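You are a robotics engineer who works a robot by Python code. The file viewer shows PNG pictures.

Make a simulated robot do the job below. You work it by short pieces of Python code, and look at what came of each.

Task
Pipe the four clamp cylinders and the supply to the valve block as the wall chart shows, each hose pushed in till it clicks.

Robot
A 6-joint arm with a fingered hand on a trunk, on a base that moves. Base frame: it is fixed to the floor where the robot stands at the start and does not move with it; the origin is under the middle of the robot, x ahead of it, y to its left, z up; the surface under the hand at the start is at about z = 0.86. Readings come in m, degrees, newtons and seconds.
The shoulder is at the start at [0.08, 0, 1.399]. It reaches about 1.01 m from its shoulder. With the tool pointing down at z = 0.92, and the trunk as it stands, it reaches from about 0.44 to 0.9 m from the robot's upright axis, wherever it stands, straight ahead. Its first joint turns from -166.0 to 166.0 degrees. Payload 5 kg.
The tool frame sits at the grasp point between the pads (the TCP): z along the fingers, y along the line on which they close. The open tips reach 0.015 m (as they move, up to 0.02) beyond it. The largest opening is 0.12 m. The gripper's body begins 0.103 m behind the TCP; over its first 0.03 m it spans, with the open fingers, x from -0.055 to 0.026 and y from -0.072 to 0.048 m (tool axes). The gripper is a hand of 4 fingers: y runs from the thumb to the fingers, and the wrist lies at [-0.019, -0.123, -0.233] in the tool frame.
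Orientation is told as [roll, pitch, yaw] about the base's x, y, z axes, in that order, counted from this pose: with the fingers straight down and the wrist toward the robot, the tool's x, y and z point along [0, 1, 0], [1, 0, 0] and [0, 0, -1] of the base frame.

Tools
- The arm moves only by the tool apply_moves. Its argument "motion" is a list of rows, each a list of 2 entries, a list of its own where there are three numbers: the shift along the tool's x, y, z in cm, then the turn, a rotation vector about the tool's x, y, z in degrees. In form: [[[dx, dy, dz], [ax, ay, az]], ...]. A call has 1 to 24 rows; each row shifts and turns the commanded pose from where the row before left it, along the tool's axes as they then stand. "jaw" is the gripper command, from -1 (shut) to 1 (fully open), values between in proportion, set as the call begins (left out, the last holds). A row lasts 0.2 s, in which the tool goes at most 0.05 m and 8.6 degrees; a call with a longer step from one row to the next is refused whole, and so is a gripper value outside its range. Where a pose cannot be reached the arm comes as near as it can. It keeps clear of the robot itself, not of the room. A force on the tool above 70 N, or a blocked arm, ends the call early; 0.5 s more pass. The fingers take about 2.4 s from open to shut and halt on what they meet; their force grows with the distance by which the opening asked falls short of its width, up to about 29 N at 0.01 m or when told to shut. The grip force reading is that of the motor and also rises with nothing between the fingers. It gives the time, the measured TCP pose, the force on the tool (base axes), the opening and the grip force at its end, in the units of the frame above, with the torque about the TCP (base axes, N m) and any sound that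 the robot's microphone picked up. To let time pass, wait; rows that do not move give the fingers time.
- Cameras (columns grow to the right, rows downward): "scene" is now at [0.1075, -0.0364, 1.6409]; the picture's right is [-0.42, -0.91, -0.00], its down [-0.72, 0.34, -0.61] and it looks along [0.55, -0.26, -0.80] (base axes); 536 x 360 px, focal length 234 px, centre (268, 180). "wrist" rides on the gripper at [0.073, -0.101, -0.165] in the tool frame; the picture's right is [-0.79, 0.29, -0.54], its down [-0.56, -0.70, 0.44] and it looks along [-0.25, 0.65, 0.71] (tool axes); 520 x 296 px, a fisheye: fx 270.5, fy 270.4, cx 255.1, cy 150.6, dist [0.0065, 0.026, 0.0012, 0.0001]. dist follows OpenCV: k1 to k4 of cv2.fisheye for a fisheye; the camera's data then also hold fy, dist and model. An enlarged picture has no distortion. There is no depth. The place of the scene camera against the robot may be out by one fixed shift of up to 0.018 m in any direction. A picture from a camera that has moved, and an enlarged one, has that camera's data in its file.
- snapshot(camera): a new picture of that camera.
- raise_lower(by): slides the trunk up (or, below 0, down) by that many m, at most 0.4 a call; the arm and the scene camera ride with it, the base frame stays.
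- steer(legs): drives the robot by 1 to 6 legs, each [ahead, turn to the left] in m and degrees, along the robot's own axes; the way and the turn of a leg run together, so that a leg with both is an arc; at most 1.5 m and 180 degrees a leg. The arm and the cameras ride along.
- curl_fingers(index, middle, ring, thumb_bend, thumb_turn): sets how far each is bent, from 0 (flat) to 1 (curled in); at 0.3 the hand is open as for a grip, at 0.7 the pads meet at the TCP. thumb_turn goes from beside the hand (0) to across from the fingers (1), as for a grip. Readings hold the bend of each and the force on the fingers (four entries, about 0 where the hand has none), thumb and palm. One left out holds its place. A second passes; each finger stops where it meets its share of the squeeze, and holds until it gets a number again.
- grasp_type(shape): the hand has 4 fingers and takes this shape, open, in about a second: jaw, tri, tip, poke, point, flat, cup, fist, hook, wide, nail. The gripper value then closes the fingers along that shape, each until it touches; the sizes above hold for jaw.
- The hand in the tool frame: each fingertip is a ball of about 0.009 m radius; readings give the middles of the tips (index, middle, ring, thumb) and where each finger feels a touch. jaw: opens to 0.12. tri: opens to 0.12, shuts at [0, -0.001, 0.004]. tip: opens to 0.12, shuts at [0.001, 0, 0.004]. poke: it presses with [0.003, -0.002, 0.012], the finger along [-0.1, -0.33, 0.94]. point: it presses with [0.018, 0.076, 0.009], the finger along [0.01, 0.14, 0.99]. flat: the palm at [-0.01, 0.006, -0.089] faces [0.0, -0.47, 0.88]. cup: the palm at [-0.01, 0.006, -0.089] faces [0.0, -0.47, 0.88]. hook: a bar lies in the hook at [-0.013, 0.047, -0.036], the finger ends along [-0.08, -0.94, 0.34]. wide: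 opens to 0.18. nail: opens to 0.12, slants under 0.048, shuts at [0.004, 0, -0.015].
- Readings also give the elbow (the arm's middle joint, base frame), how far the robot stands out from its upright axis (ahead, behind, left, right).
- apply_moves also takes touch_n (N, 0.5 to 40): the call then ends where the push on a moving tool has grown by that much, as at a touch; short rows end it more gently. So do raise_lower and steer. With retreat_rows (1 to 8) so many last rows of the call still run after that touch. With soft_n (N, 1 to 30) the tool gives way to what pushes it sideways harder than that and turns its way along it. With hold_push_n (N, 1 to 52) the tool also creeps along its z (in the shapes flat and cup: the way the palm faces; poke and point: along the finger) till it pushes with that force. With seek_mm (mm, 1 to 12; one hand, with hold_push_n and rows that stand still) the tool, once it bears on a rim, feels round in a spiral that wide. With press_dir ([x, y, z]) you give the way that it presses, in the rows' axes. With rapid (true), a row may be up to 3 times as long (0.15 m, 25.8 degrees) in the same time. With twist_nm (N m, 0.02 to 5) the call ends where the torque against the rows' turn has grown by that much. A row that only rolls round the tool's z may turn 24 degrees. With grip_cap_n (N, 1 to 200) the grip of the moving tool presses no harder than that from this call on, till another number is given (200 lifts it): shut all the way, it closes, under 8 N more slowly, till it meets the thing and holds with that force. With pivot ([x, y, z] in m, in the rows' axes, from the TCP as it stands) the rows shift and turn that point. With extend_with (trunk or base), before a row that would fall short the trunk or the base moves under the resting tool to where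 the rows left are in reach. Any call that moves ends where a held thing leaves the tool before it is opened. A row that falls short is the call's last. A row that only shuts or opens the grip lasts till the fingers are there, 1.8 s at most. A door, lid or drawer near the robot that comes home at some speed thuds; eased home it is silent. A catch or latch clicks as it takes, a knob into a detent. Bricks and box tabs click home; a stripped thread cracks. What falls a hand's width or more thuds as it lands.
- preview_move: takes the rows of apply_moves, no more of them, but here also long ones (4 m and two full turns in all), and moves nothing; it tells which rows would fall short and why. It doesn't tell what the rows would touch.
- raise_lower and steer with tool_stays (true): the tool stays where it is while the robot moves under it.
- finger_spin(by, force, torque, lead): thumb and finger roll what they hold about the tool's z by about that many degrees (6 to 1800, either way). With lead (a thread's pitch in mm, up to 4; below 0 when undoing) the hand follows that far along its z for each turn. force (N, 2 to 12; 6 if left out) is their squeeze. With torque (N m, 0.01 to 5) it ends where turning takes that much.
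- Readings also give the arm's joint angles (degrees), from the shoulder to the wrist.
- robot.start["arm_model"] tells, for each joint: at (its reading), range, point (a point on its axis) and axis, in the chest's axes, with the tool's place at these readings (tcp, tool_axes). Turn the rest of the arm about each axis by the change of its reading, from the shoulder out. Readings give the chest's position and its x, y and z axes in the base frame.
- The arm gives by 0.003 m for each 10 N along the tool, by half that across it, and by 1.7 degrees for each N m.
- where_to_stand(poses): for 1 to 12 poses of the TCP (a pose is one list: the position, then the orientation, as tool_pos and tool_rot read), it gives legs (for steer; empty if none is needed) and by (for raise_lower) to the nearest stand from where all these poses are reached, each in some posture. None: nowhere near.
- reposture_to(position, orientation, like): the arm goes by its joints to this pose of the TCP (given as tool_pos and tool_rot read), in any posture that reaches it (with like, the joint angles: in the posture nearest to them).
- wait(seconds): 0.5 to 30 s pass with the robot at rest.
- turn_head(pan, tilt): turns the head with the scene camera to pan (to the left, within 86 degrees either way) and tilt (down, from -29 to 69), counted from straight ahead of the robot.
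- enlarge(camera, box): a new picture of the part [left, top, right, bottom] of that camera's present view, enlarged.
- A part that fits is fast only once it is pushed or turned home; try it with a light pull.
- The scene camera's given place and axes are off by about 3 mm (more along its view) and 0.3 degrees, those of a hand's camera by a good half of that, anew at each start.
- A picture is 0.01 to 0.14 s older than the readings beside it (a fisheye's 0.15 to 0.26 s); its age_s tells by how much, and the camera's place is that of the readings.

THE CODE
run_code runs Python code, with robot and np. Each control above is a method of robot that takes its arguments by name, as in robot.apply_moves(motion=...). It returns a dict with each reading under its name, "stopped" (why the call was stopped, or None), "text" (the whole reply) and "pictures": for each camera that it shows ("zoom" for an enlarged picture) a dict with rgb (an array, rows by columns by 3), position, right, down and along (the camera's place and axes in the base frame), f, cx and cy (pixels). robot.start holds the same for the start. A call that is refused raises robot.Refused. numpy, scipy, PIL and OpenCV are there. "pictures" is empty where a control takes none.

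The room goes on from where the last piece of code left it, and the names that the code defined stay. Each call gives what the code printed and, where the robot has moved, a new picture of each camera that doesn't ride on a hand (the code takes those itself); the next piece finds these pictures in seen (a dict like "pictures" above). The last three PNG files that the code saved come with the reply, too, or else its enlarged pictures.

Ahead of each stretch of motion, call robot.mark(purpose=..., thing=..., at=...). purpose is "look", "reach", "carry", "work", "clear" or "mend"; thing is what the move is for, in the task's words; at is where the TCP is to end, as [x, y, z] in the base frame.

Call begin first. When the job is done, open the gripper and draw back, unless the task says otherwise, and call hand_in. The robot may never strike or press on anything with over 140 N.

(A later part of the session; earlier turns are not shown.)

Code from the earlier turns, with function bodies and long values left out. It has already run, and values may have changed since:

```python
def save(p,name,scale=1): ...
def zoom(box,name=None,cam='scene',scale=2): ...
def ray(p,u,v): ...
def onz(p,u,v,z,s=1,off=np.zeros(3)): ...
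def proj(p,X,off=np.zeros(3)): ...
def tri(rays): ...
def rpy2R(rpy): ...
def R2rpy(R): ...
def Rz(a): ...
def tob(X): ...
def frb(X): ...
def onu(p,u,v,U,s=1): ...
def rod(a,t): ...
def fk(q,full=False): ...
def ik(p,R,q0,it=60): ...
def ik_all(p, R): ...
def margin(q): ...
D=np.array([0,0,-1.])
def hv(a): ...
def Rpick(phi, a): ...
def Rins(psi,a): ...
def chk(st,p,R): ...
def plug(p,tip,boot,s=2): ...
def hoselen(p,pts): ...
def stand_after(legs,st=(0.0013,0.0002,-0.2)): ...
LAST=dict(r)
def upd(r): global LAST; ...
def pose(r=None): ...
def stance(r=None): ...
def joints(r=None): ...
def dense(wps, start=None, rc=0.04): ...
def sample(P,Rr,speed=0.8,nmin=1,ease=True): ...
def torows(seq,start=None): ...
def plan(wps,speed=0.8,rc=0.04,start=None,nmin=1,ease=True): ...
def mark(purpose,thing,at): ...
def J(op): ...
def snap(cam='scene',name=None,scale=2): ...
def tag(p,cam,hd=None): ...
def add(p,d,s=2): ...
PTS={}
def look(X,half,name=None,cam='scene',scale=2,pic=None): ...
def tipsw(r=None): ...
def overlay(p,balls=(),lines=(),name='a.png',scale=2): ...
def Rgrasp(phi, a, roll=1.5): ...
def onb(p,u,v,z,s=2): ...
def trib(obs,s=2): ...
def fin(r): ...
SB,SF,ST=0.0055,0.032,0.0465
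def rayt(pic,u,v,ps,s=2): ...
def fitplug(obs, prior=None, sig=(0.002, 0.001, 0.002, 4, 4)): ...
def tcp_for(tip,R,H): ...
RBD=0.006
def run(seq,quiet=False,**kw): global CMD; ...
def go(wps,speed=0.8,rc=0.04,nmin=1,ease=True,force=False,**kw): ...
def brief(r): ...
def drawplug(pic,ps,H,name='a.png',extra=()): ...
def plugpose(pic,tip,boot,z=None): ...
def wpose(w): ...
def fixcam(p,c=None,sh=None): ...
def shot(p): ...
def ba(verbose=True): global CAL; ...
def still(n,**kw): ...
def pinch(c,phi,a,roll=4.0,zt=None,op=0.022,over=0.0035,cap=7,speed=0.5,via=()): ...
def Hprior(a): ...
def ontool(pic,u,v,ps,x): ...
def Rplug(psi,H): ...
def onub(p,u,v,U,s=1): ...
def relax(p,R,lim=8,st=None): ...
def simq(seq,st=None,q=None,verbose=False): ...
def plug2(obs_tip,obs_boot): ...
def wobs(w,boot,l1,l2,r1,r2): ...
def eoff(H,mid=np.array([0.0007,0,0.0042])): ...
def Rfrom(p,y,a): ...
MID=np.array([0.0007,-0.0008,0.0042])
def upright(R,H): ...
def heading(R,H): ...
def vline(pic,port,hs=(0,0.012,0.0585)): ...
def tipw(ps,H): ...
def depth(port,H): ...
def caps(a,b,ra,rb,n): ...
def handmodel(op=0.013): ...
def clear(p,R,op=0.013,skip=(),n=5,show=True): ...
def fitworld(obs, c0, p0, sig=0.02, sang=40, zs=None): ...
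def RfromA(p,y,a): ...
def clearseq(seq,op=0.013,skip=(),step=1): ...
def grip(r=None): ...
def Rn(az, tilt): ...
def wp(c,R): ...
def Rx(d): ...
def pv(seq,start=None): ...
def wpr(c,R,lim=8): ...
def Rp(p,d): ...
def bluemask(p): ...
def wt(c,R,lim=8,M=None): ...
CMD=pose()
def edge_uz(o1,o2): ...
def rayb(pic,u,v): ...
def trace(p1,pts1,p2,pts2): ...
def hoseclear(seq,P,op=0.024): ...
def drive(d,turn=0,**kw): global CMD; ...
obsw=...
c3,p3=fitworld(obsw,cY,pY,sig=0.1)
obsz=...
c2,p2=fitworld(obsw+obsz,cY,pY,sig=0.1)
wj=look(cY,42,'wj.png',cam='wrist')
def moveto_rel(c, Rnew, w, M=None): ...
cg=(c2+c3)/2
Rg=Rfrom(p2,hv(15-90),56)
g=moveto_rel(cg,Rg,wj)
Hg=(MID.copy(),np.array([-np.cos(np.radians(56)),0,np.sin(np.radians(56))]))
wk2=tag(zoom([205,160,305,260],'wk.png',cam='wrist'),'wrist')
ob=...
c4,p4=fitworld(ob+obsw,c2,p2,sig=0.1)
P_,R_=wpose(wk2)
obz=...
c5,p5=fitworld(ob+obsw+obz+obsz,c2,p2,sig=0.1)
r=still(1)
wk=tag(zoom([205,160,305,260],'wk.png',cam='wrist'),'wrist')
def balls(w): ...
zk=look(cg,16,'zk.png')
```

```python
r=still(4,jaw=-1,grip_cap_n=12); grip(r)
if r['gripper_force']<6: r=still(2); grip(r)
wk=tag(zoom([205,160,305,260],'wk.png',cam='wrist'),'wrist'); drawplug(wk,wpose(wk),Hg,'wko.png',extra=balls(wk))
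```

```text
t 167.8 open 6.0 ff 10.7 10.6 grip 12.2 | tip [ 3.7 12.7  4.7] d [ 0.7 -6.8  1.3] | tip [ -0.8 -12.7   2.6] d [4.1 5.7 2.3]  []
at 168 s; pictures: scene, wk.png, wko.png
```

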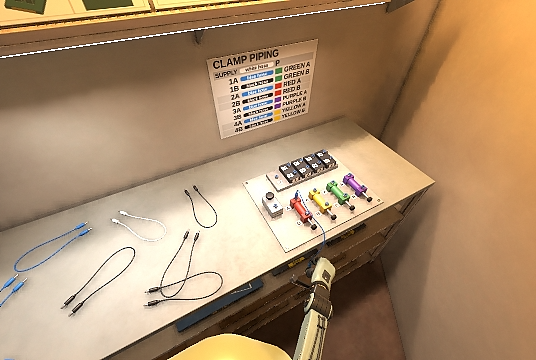

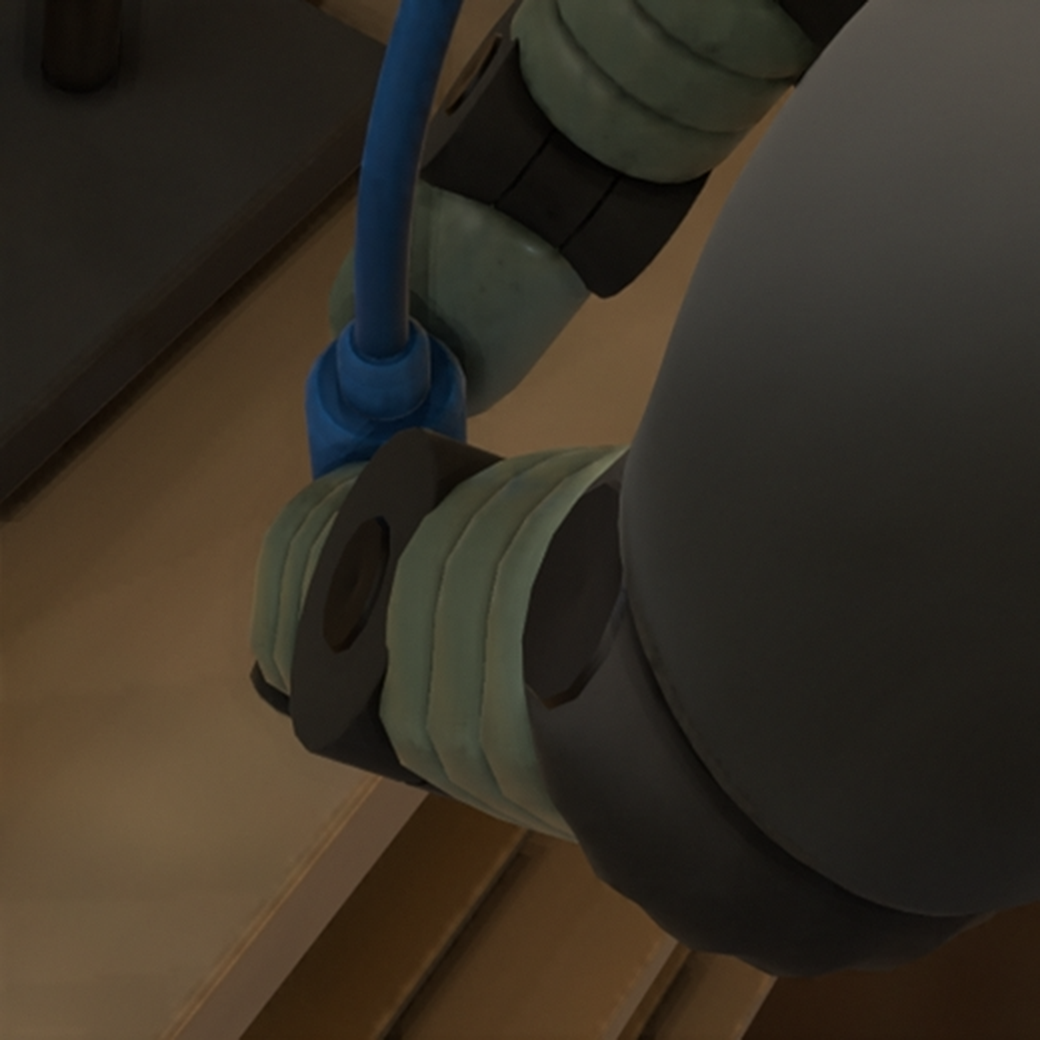

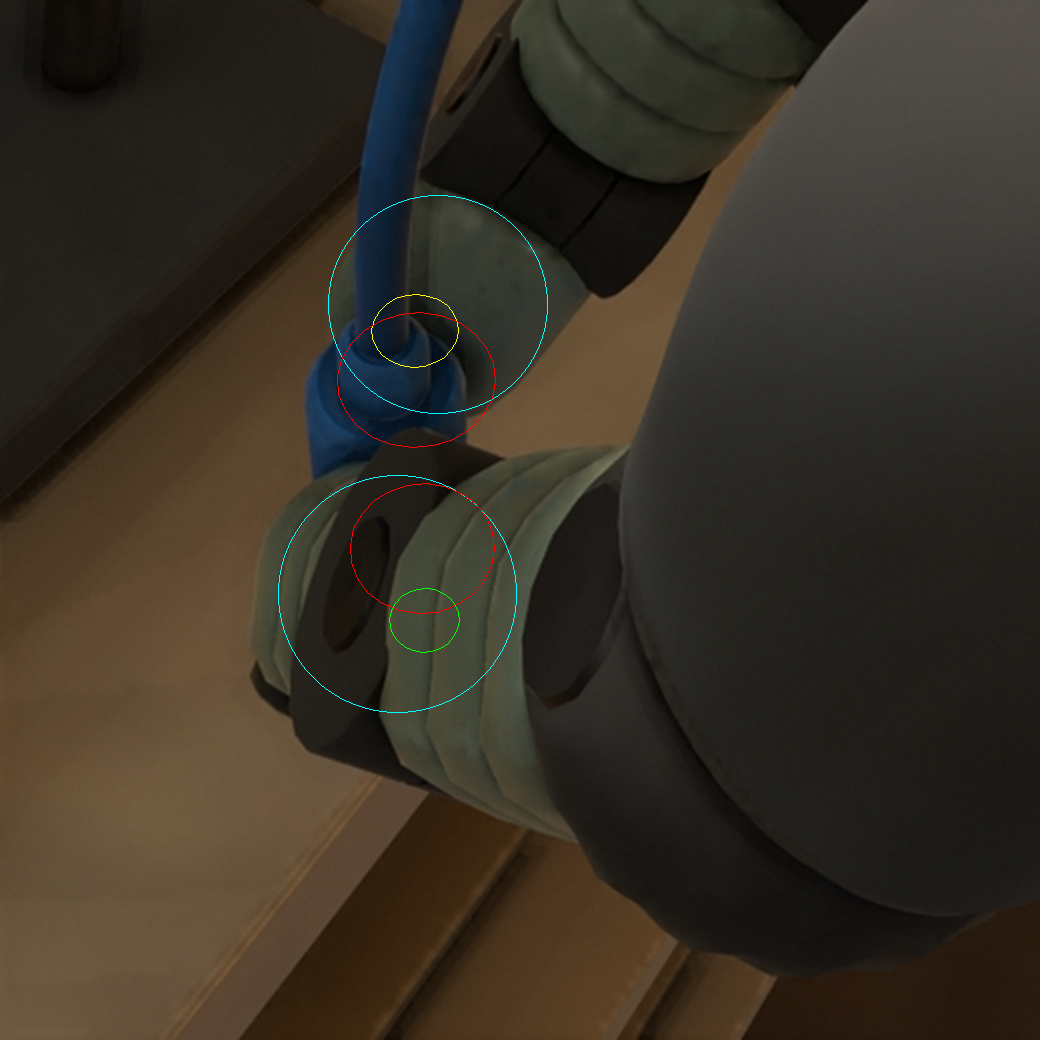

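```python
e_=CMD[1]@np.cross([0,1,0],Hg[1])
r=run([CMD,CMD,(CMD[0]+0.003*e_,CMD[1]),(CMD[0]+0.003*e_,CMD[1]),(CMD[0]+0.003*e_,CMD[1])],jaw=J(0.019),quiet=True); grip(r)
wk=tag(zoom([205,160,305,260],'wk.png',cam='wrist'),'wrist'); drawplug(wk,wpose(wk),Hg,'wko.png',extra=balls(wk))
```

```text
t 169.8 open 20.6 ff 0.0 0.0 grip 0.0 | tip [ 1.7 19.   5.3] | tip [ -0.5 -18.9   2.9]  []
at 170 s; pictures: scene, wk.png, wko.png
```

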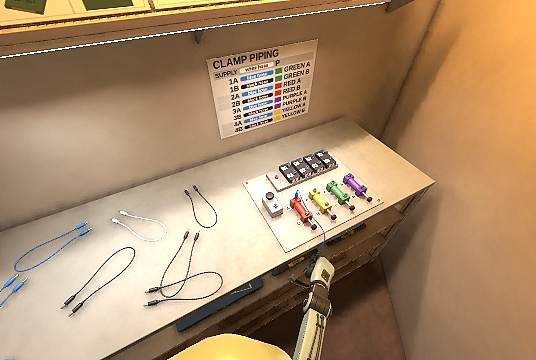

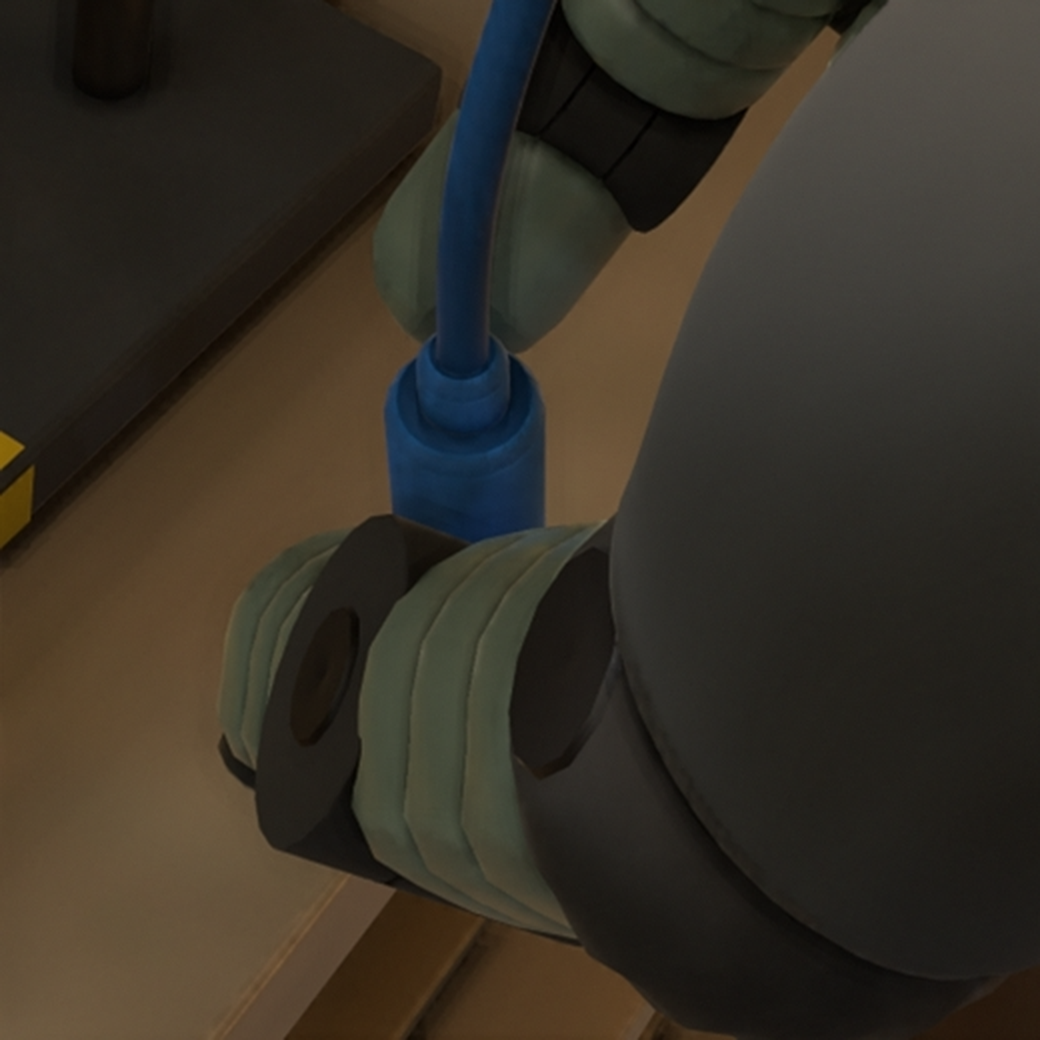

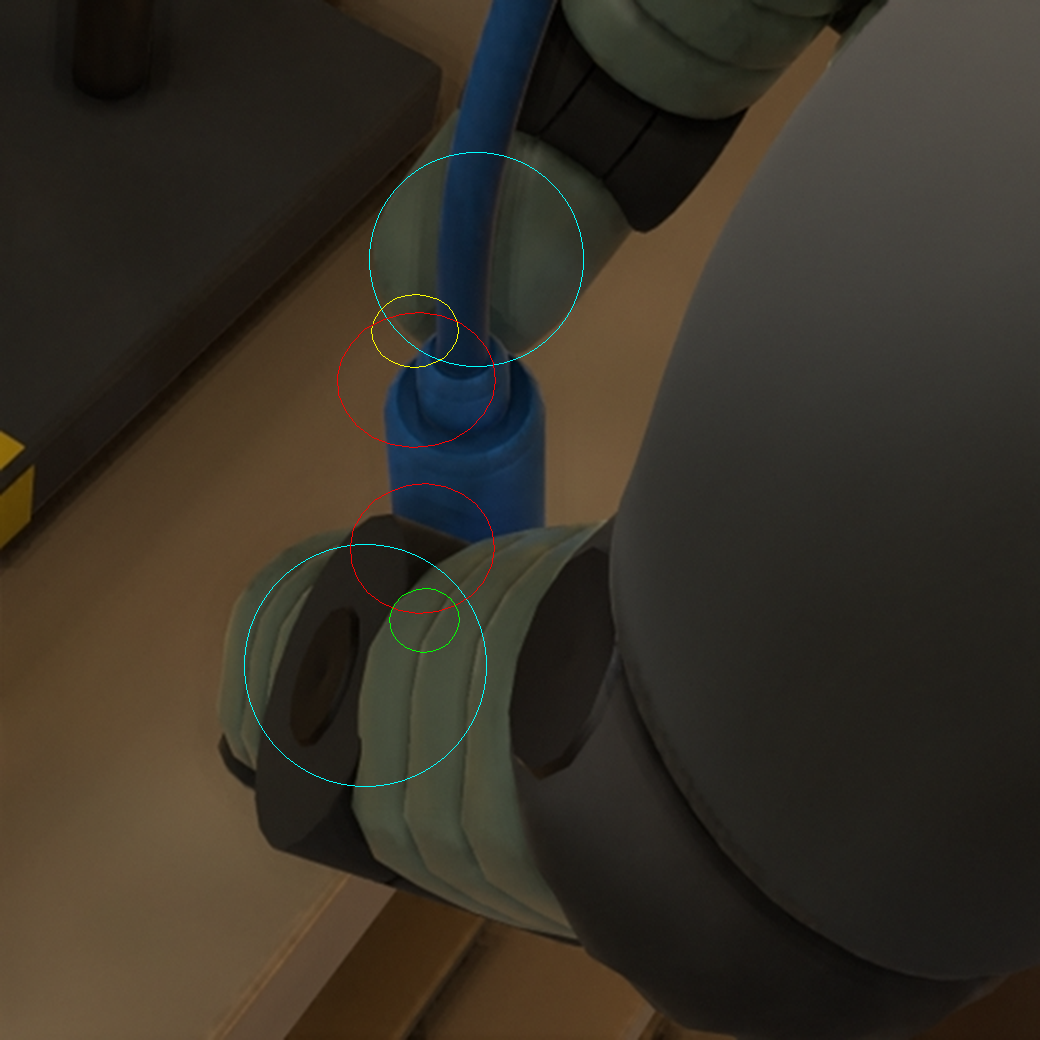

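```python
g=(CMD[0]-0.002*e_,CMD[1])
r=run([g]*4,jaw=-1,grip_cap_n=12,quiet=True); grip(r)
if r['gripper_force']<6: r=still(2); grip(r)
wk=tag(zoom([205,160,305,260],'wk.png',cam='wrist'),'wrist'); drawplug(wk,wpose(wk),Hg,'wko.png',extra=balls(wk))
```

```text
t 171.1 open 10.9 ff 9.6 9.6 grip 11.8 | tip [ 2.5 12.2  4.3] d [-1.7 -5.9 -0.5] | tip [ -0.6 -14.4   2.6] d [-0.6  7.9 -0.2]  []
at 171 s; pictures: scene, wk.png, wko.png
```

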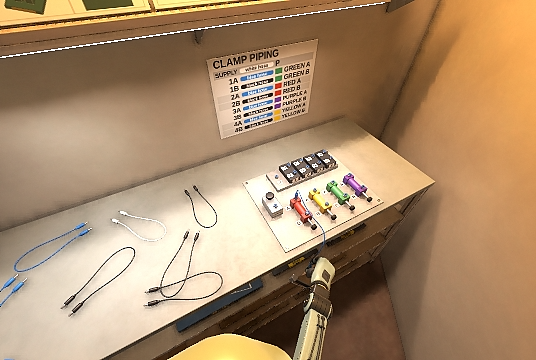

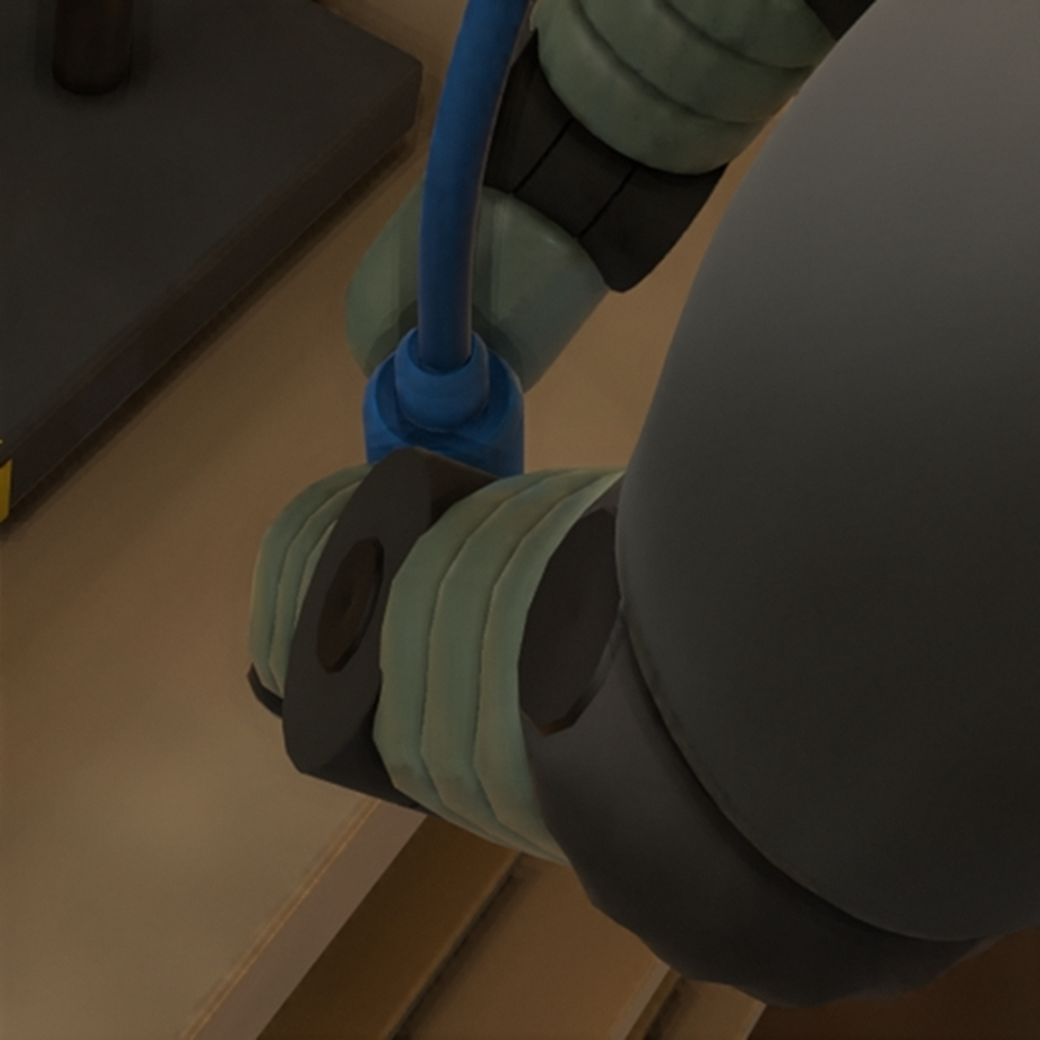

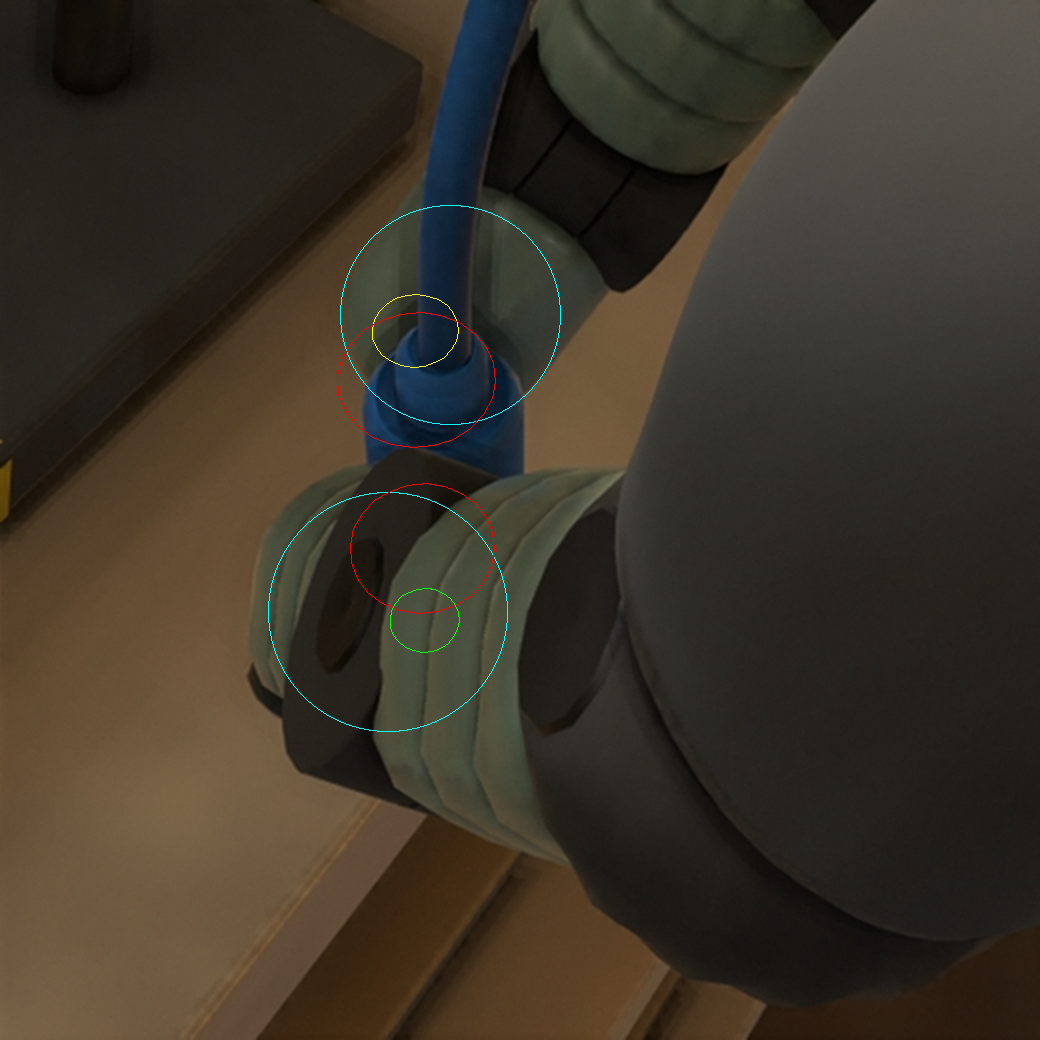

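```python
H=(MID+np.array([-0.0018,0,-0.0012]),Hg[1].copy())
W1=[wt((0.46,-0.55,0.74),Rins(18,58)),wt((0.44,-0.55,0.92),Rins(25,62)),wt((0.49,-0.53,1.06),Rins(40,60))]
sq1=plan(W1,0.7,start=CMD); print(simq(sq1,verbose=True)); clearseq(sq1); pv(sq1)
st3=(0.135,-0.33,-90.1,1.399); Ri=Rplug(90,H); hov=tcp_for(PTS['2A']+[0,0,0.012],Ri,H)
start=(sq1[-1][0]+[0,-0.21,0],sq1[-1][1])
sq2=plan([(hov+[-0.03,-0.01,0.07],Rplug(85,H)),(hov,Ri)],0.7,start=start); print(simq(sq2,st=st3,q=simq(sq1)['q'])); clearseq(sq2)
clear(tcp_for(PTS['2A']-[0,0,0.016],Ri,H),Ri)
```

```text
[ 0.483 -0.546  0.683] [-37.  -7.  81.  18. -20.  15.] 0.0
[ 0.472 -0.548  0.709] [-33.  -8.  87.  23. -31.  11.] 0.0
[ 0.461 -0.551  0.74 ] [-30.  -8.  94.  25. -42.  10.] 0.0
[ 0.455 -0.552  0.773] [-28.  -8. 100.  25. -50.  11.] 0.0
[ 0.451 -0.552  0.806] [-27.  -8. 106.  24. -57.  11.] 0.0
[ 0.447 -0.552  0.839] [-26.  -8. 111.  23. -63.  12.] 0.0
[ 0.444 -0.552  0.872] [-26.  -7. 116.  23. -69.  12.] 0.0
[ 0.441 -0.551  0.905] [-25.  -5. 120.  23. -76.  13.] 0.0
[ 0.445 -0.549  0.938] [-25.  -2. 124.  24. -82.  13.] 0.0
[ 0.455 -0.545  0.97 ] [-26.   1. 126.  25. -88.  14.] 0.0
[ 0.466 -0.541  1.001] [-26.   5. 127.  27. -93.  14.] 0.0
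[ 0.477 -0.537  1.032] [-27.   9. 128.  30. -99.  15.] 0.0
[ 0.486 -0.533  1.056] [ -28.   12.  129.   32. -102.   16.] 0.0
[ 0.488 -0.532  1.063] [ -28.   13.  129.   32. -104.   17.] 0.0
{'n': 14, 'margin': 11.4, 'err': 0.0, 'step': 11.0, 'elbowz': 9.0, 'wristz': 1.255, 'wall': 0.533, 'q': array([ -27.9,   13.2,  128.8,   32.2, -103.6,   16.9])}
  min clearance 26 mm itip-table at row 5 of 14
  preview: every row is in reach
fingertips at the last pose, as now bent (base frame): [[0.253, -0.688, 1.062], [0.206, -0.686, 1.112], [0.182, -0.689, 1.109], [0.243, -0.664, 1.062]]
{'n': 12, 'margin': 11.8, 'err': 0.0, 'step': 13.5, 'elbowz': 1.152, 'wristz': 1.254, 'wall': 0.358, 'q': array([-50.5,  56.2,  31.5,  48.1, -78.1, -34.2])}
  min clearance 31 mm ttip-2Afit at row 11 of 12
  clear: ['ttip-2Afit 5', 'itip-2Afit 5', 'ttip-valves 13', 'itip-valves 14', 'index-2Afit 22']
at 171 s; pictures: scene
```

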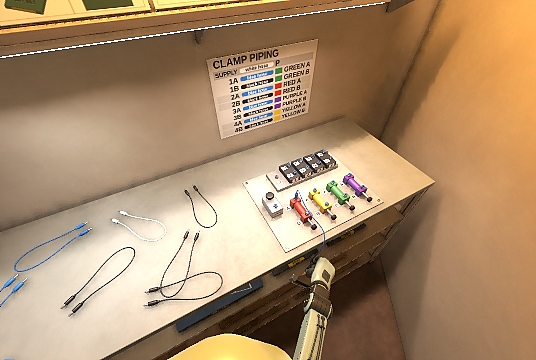

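```python
mark('carry','blue hose to valve port 2A',hov)
W1=[wt((0.46,-0.55,0.74),Rins(18,58)),wt((0.44,-0.54,0.92),Rins(25,62)),wt((0.49,-0.50,1.05),Rins(40,60))]
r=go(W1,speed=0.65); grip(r)
zl=look([0.58,-0.55,1.0],70,'zl.png'); w7=snap('wrist','w7.png')
```

```text
t 174.1 p [ 0.464  -0.5218  0.9891] F [-0.3 -0.2  0.3] grip 0.1 q [-28.1   0.7 129.8  25.4 -90.8  15.3] stop: stopped in row 13: the held thing left the tool; the commanded pose is now the measured one []
  err mm [-24.5 -19.4 -64.2] deg 7.81
  t 174.1 open 1.1 ff 0.0 0.1 grip 0.1 | tip [2.7 9.2 5.3] | tip [ -0.6 -10.4   3.2] stopped in row 13: the held thing left the tool; the commanded pose is now the measured one []
at 175 s; pictures: scene, zl.png, w7.png
```

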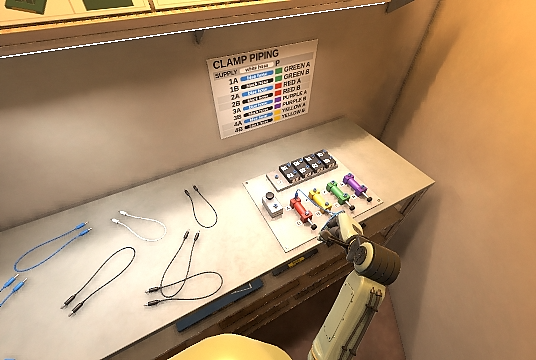

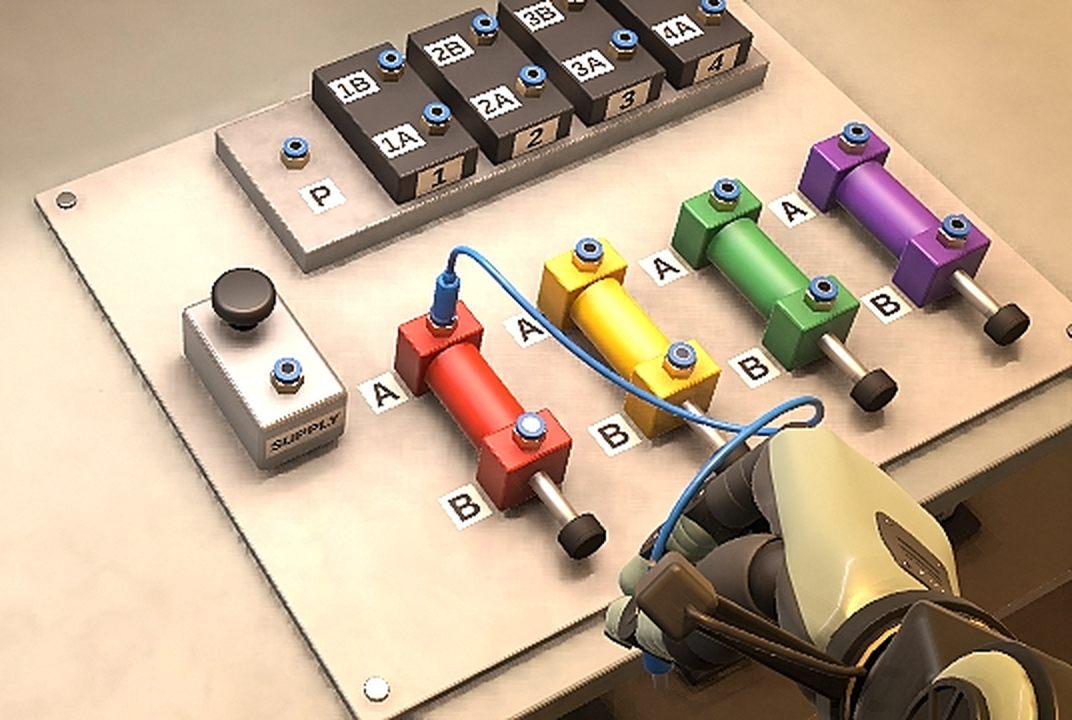

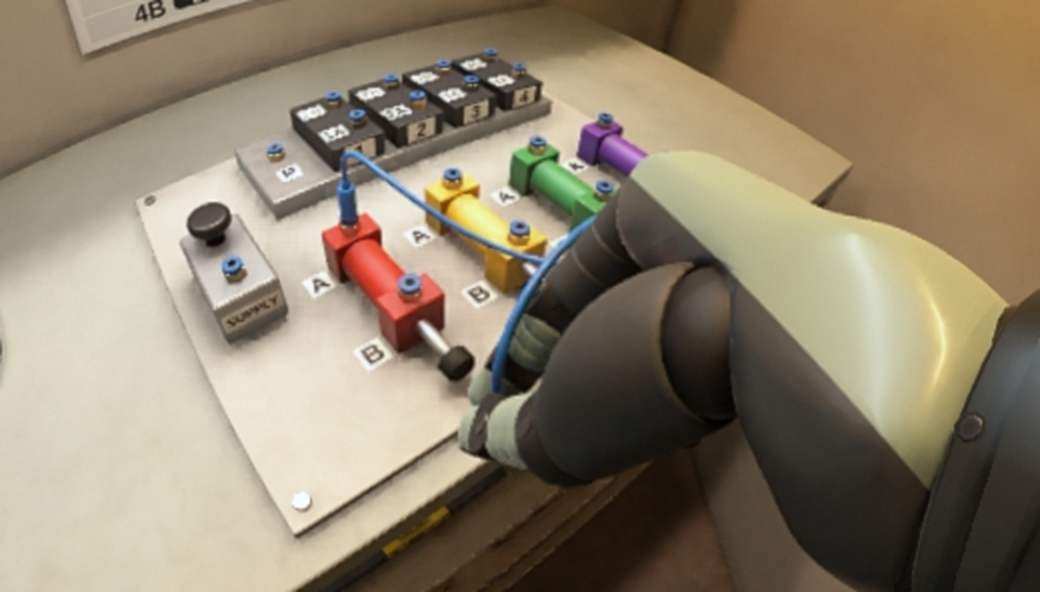

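```python
mark('mend','free plug of the blue hose',[0.44,-0.56,0.72])
W1=[wt((0.445,-0.545,0.90),Rins(22,60)),wt((0.46,-0.55,0.76),Rins(15,57)),wt((0.475,-0.548,0.715),Rins(15,56))]
sq1=plan(W1,0.6,start=CMD); print(simq(sq1)); clearseq(sq1); pv(sq1)
r=run(sq1+[sq1[-1]]); grip(r)
zl=look([0.48,-0.55,0.74],35,'zl.png'); w7=snap('wrist','w7.png')
```

```text
{'n': 12, 'margin': 18.4, 'err': 0.0, 'step': 5.5, 'elbowz': 9.0, 'wristz': 1.174, 'wall': 0.55, 'q': array([-31.6,  -6.8,  88.1,  25.1, -37.2,  14.2])}
  min clearance 23 mm itip-table at row 6 of 12
  preview: every row is in reach
fingertips at the last pose, as now bent (base frame): [[0.227, -0.698, 0.715], [0.183, -0.679, 0.758], [0.159, -0.673, 0.754], [0.225, -0.683, 0.714]]
t 177.6 p [ 0.4728 -0.5507  0.719 ] F [-0.2 -0.2 -0.7] grip 12.6 q [-31.5  -7.1  88.7  24.4 -37.4  14.6] stop: None []
  err mm [ 0.4 -1.2  0.9] deg 0.46
  t 177.6 open 0.0 ff 0.0 0.1 grip 12.6 | tip [3.7 5.6 5. ] | tip [ 0.9 -7.2  3.9]  []
at 178 s; pictures: scene, zl.png, w7.png
```

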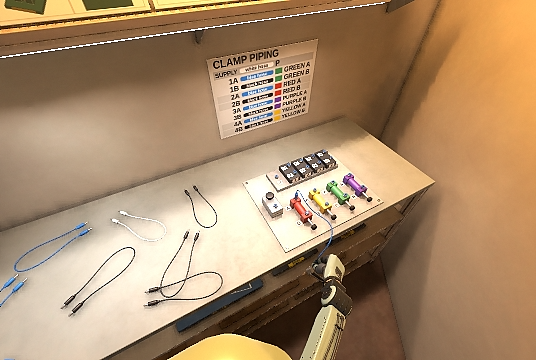

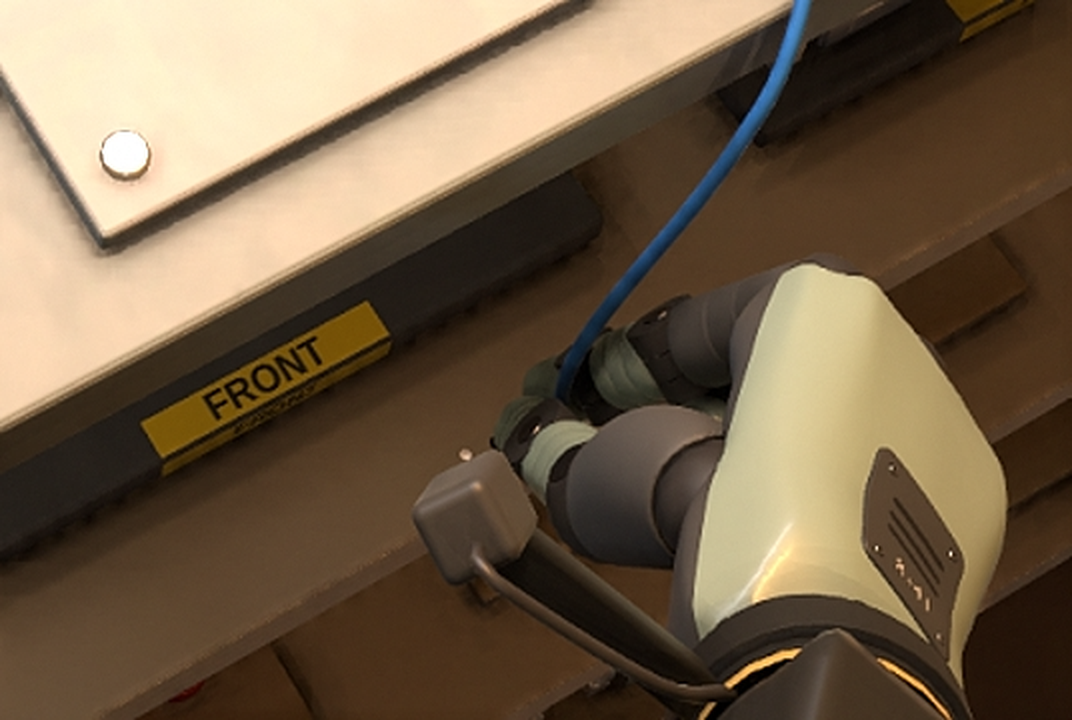

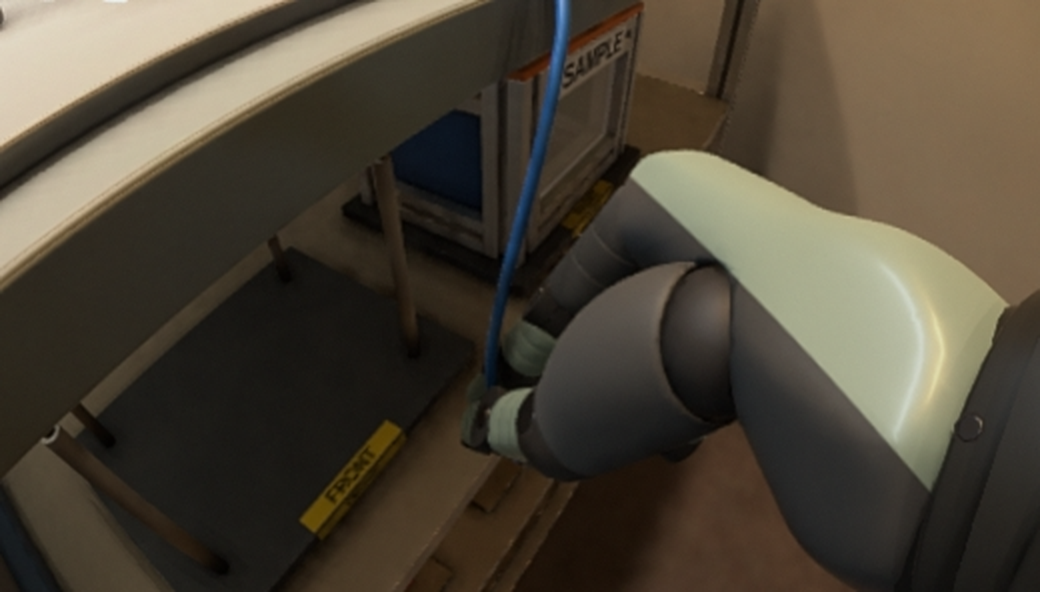

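```python
pa,Ra=CMD; e_=Ra@np.cross([0,1,0],Hg[1])
r=run([CMD]*2+plan([(pa-0.04*e_,Ra)],0.25,start=CMD),jaw=J(0.05),quiet=True); grip(r)
r=upd(robot.grasp_type(shape='tri')); print(r['fingertips'],r['opening'],r['bend'],r['time_s'])
zl=look([0.48,-0.58,0.72],35,'zl.png'); w7=snap('wrist','w7.png')
```

```text
t 180.3 open 49.9 ff 0.0 0.1 grip 0.1 | tip [-0.2 34.1  5.3] | tip [  0.3 -34.8   4.1]  []
[[0.0096, 0.0672, 0.0041], [-0.011, 0.0602, 0.0042], [-0.0334, -0.0084, -0.0663], [-0.0002, -0.0694, 0.0029]] 0.116 [0.3, 0.36, 0.95, 0.3, 0.97] 181.2
at 181 s; pictures: scene, zl.png, w7.png
```

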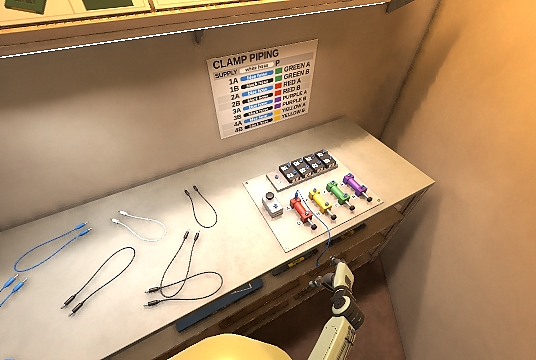

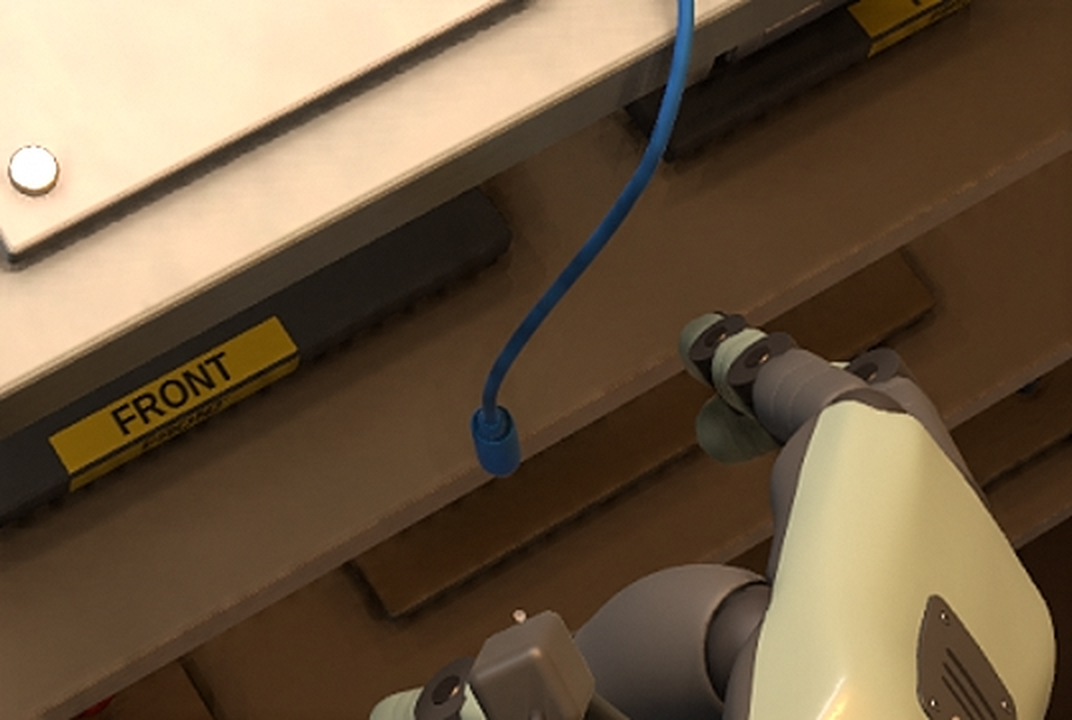

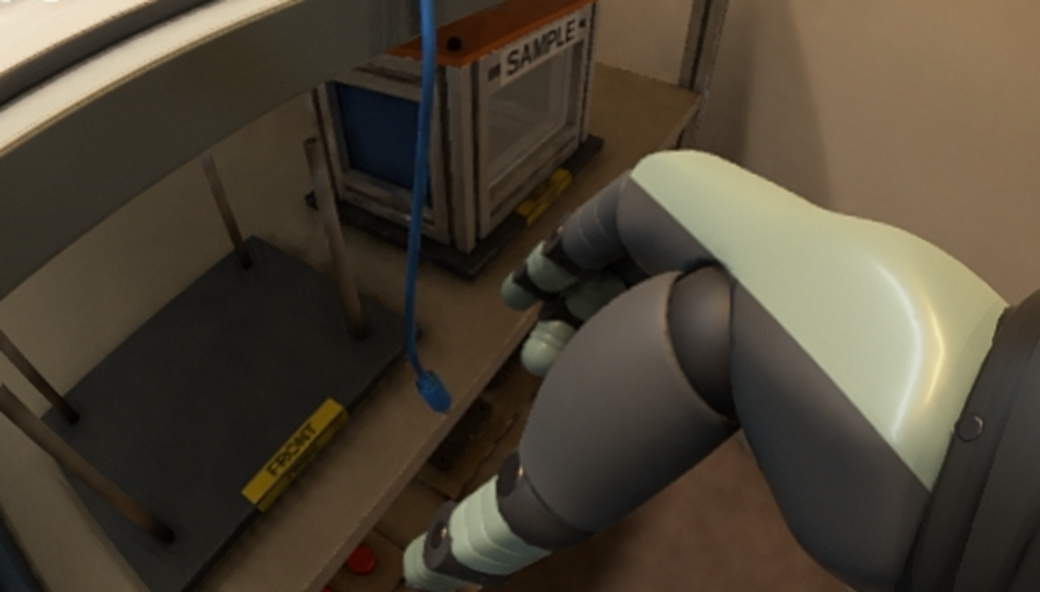

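```python
wl=tag(zoom([180,160,250,230],'wl.png',cam='wrist'),'wrist')
zl=look([0.478,-0.585,0.675],14,'zl.png')
```

```text
at 181 s; pictures: wl.png, zl.png
```

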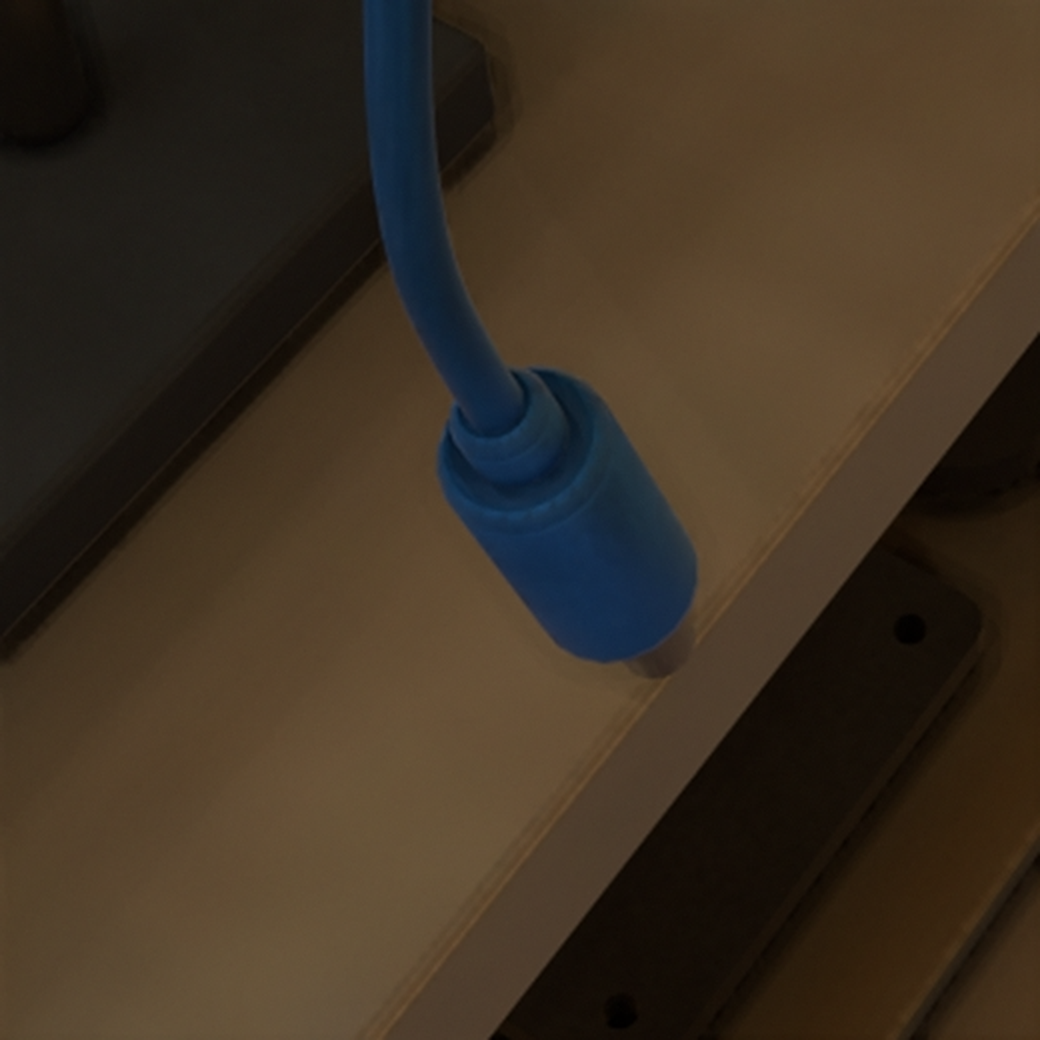

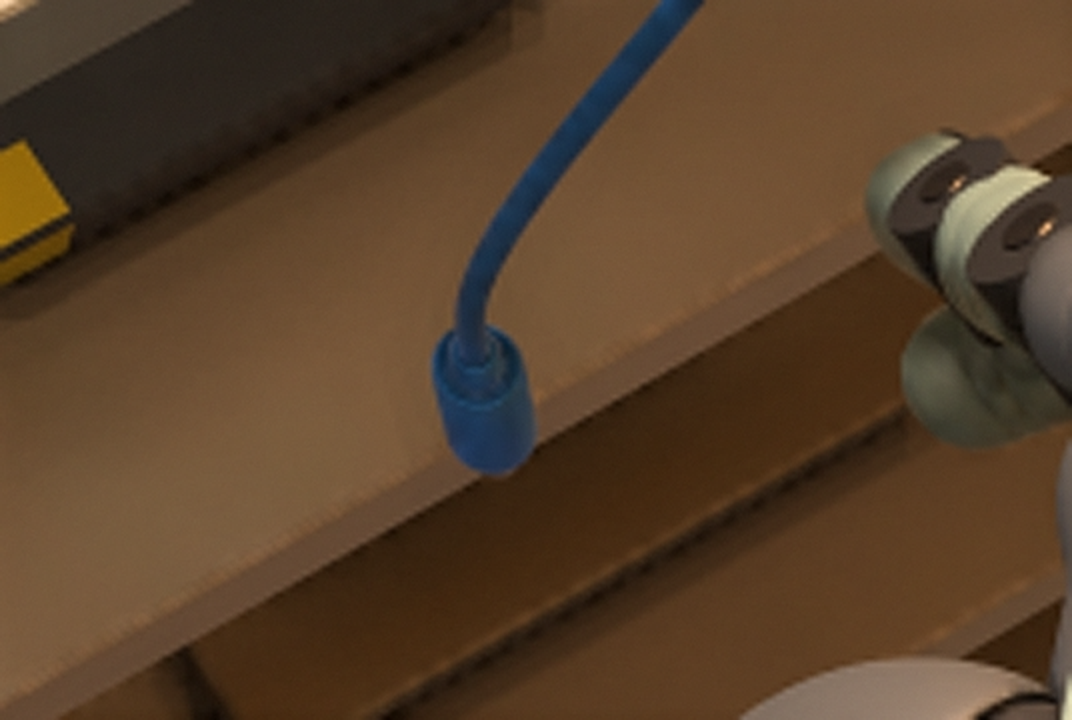

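```python
obw=[(wl,'pt',500,416,0.0),(wl,'pt',622,592,SF),(wl,'sil',442,487,RBD),(wl,'sil',555,642,RBD),(wl,'sil',600,398,RBD),(wl,'sil',692,545,RBD)]
obz=[(zl,'pt',474,352,0.0),(zl,'pt',492,431,SF),(zl,'sil',433,380,RBD),(zl,'sil',447,440,RBD),(zl,'sil',525,360,RBD),(zl,'sil',536,422,RBD)]
cY,pY=fitworld(obw+obz,np.array([0.478,-0.585,0.675]),D,sig=0.1)
handmodel_tip=handmodel
SHAPE='tri'
def handmodel(op=0.013):
    S,N=handmodel_tip(op)
    if SHAPE=='tip': return S,N
    S=S.copy(); g=(op-0.013)/2
    if SHAPE=='tri':
        idx=(N=='itip')|(N=='index'); w=np.clip((S[idx,2]+0.092)/0.097,0,1)
        I=S[idx].copy(); Mi=S[idx].copy(); I[:,0]+=0.009*w; Mi[:,0]=-0.012
        keep=~idx&~((N=='curled')&(np.abs(S[:,0]+0.013)<1e-6))
        return np.vstack([S[keep],I,Mi]),np.r_[N[keep],N[idx],np.array(['m'+n[1:] if n=='itip' else 'middle' for n in N[idx]])]
    if SHAPE=='nail':
        keep=~np.isin(N,['itip','index','ttip','thumb']); L=[];M_=[]
        def A_(n,l): L.extend(l); M_.extend([n]*len(l))
        it=(0.004,0.0145+g,-0.0155); idp=(0.005,0.036+g,-0.026); ip=(0.006,0.04+0.6*g,-0.052); im=(0.012,0.022,-0.092)
        A_('itip',caps(it,idp,0.009,0.011,3)); A_('index',caps(idp,ip,0.012,0.013,3)+caps(ip,im,0.013,0.014,4))
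        tt=(0.003,-0.0165-g,-0.016); tp=(0.001,-0.045-g,-0.028); tm=(0.001,-0.052-0.5*g,-0.068); tc=(0.004,-0.03,-0.115)
        A_('ttip',caps(tt,tp,0.01,0.012,3)); A_('thumb',caps(tp,tm,0.013,0.014,4)+caps(tm,tc,0.015,0.02,4))
        return np.vstack([S[keep],np.array(L)]),np.r_[N[keep],M_]
TM=np.array([-0.0003,-0.002,0.004])
st_=stance()
for hd in (5,15,25,35,45):
  for a_ in (60,68,76):
    R_=Rfrom(pY,hv(hd-90),a_); p_=cY-R_@TM
    cl=clear(p_,R_,0.026,show=False); so=[q for q in chk(st_,p_,R_) if q[4]<0]
    t=robot.preview_move(motion=torows([(p_,R_)],CMD))['text'].split('\n')[0][:70]
    print(hd,a_,'%.0f %s-%s'%(cl[0]*1000,cl[1],cl[2]),np.round(so[0]) if so else None,t)
```

```text
C [ 0.4795 -0.5774  0.6691] p [-0.0391 -0.2409 -0.9698] az -99.2 el -75.9 sd mm [1.3 1.5 3.2] deg [0.4 0.6] maxres 0.8
5 60 19 cam-table [-42.  -5.  76. -33. -17.  69.] every row is in reach
5 68 -7 cam-table [-47.  -4.  77. -41. -28.  74.] every row is in reach
5 76 -16 cam-table [-51.  -2.  77. -46. -38.  75.] every row is in reach
15 60 37 cam-table [-37.  -4.  76.   9. -17.  19.] every row is in reach
15 68 11 cam-table [-42.  -4.  78. -19. -24.  43.] every row is in reach
15 76 -14 cam-table [-47.  -3.  78. -33. -32.  54.] every row is in reach
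25 60 46 palm-table [-32.  -2.  75.  32. -25. -13.] every row is in reach
25 68 29 cam-table [-37.  -3.  78.   7. -25.   9.] every row is in reach
25 76 5 cam-table [-43.  -2.  79. -15. -29.  28.] every row is in reach
35 60 41 palm-table [-29.   0.  74.  41. -34. -29.] every row is in reach
35 68 33 palm-table [-34.  -1.  77.  23. -31. -15.] every row is in reach
35 76 24 cam-table [-39.  -1.  79.   3. -31.   1.] every row is in reach
45 60 37 palm-table [-27.   4.  71.  44. -43. -39.] every row is in reach
45 68 30 palm-table [-31.   2.  75.  32. -39. -31.] every row is in reach
45 76 23 palm-table [-36.   0.  78.  17. -35. -20.] every row is in reach
at 181 s; pictures: scene
```

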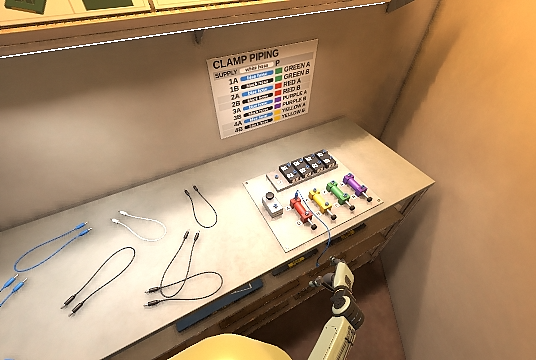

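```python
wm=tag(zoom([130,0,330,200],'wm.png',cam='wrist'),'wrist'); zm=look([0.48,-0.60,0.77],35,'zm.png')
```

```text
at 181 s; pictures: wm.png, zm.png
```

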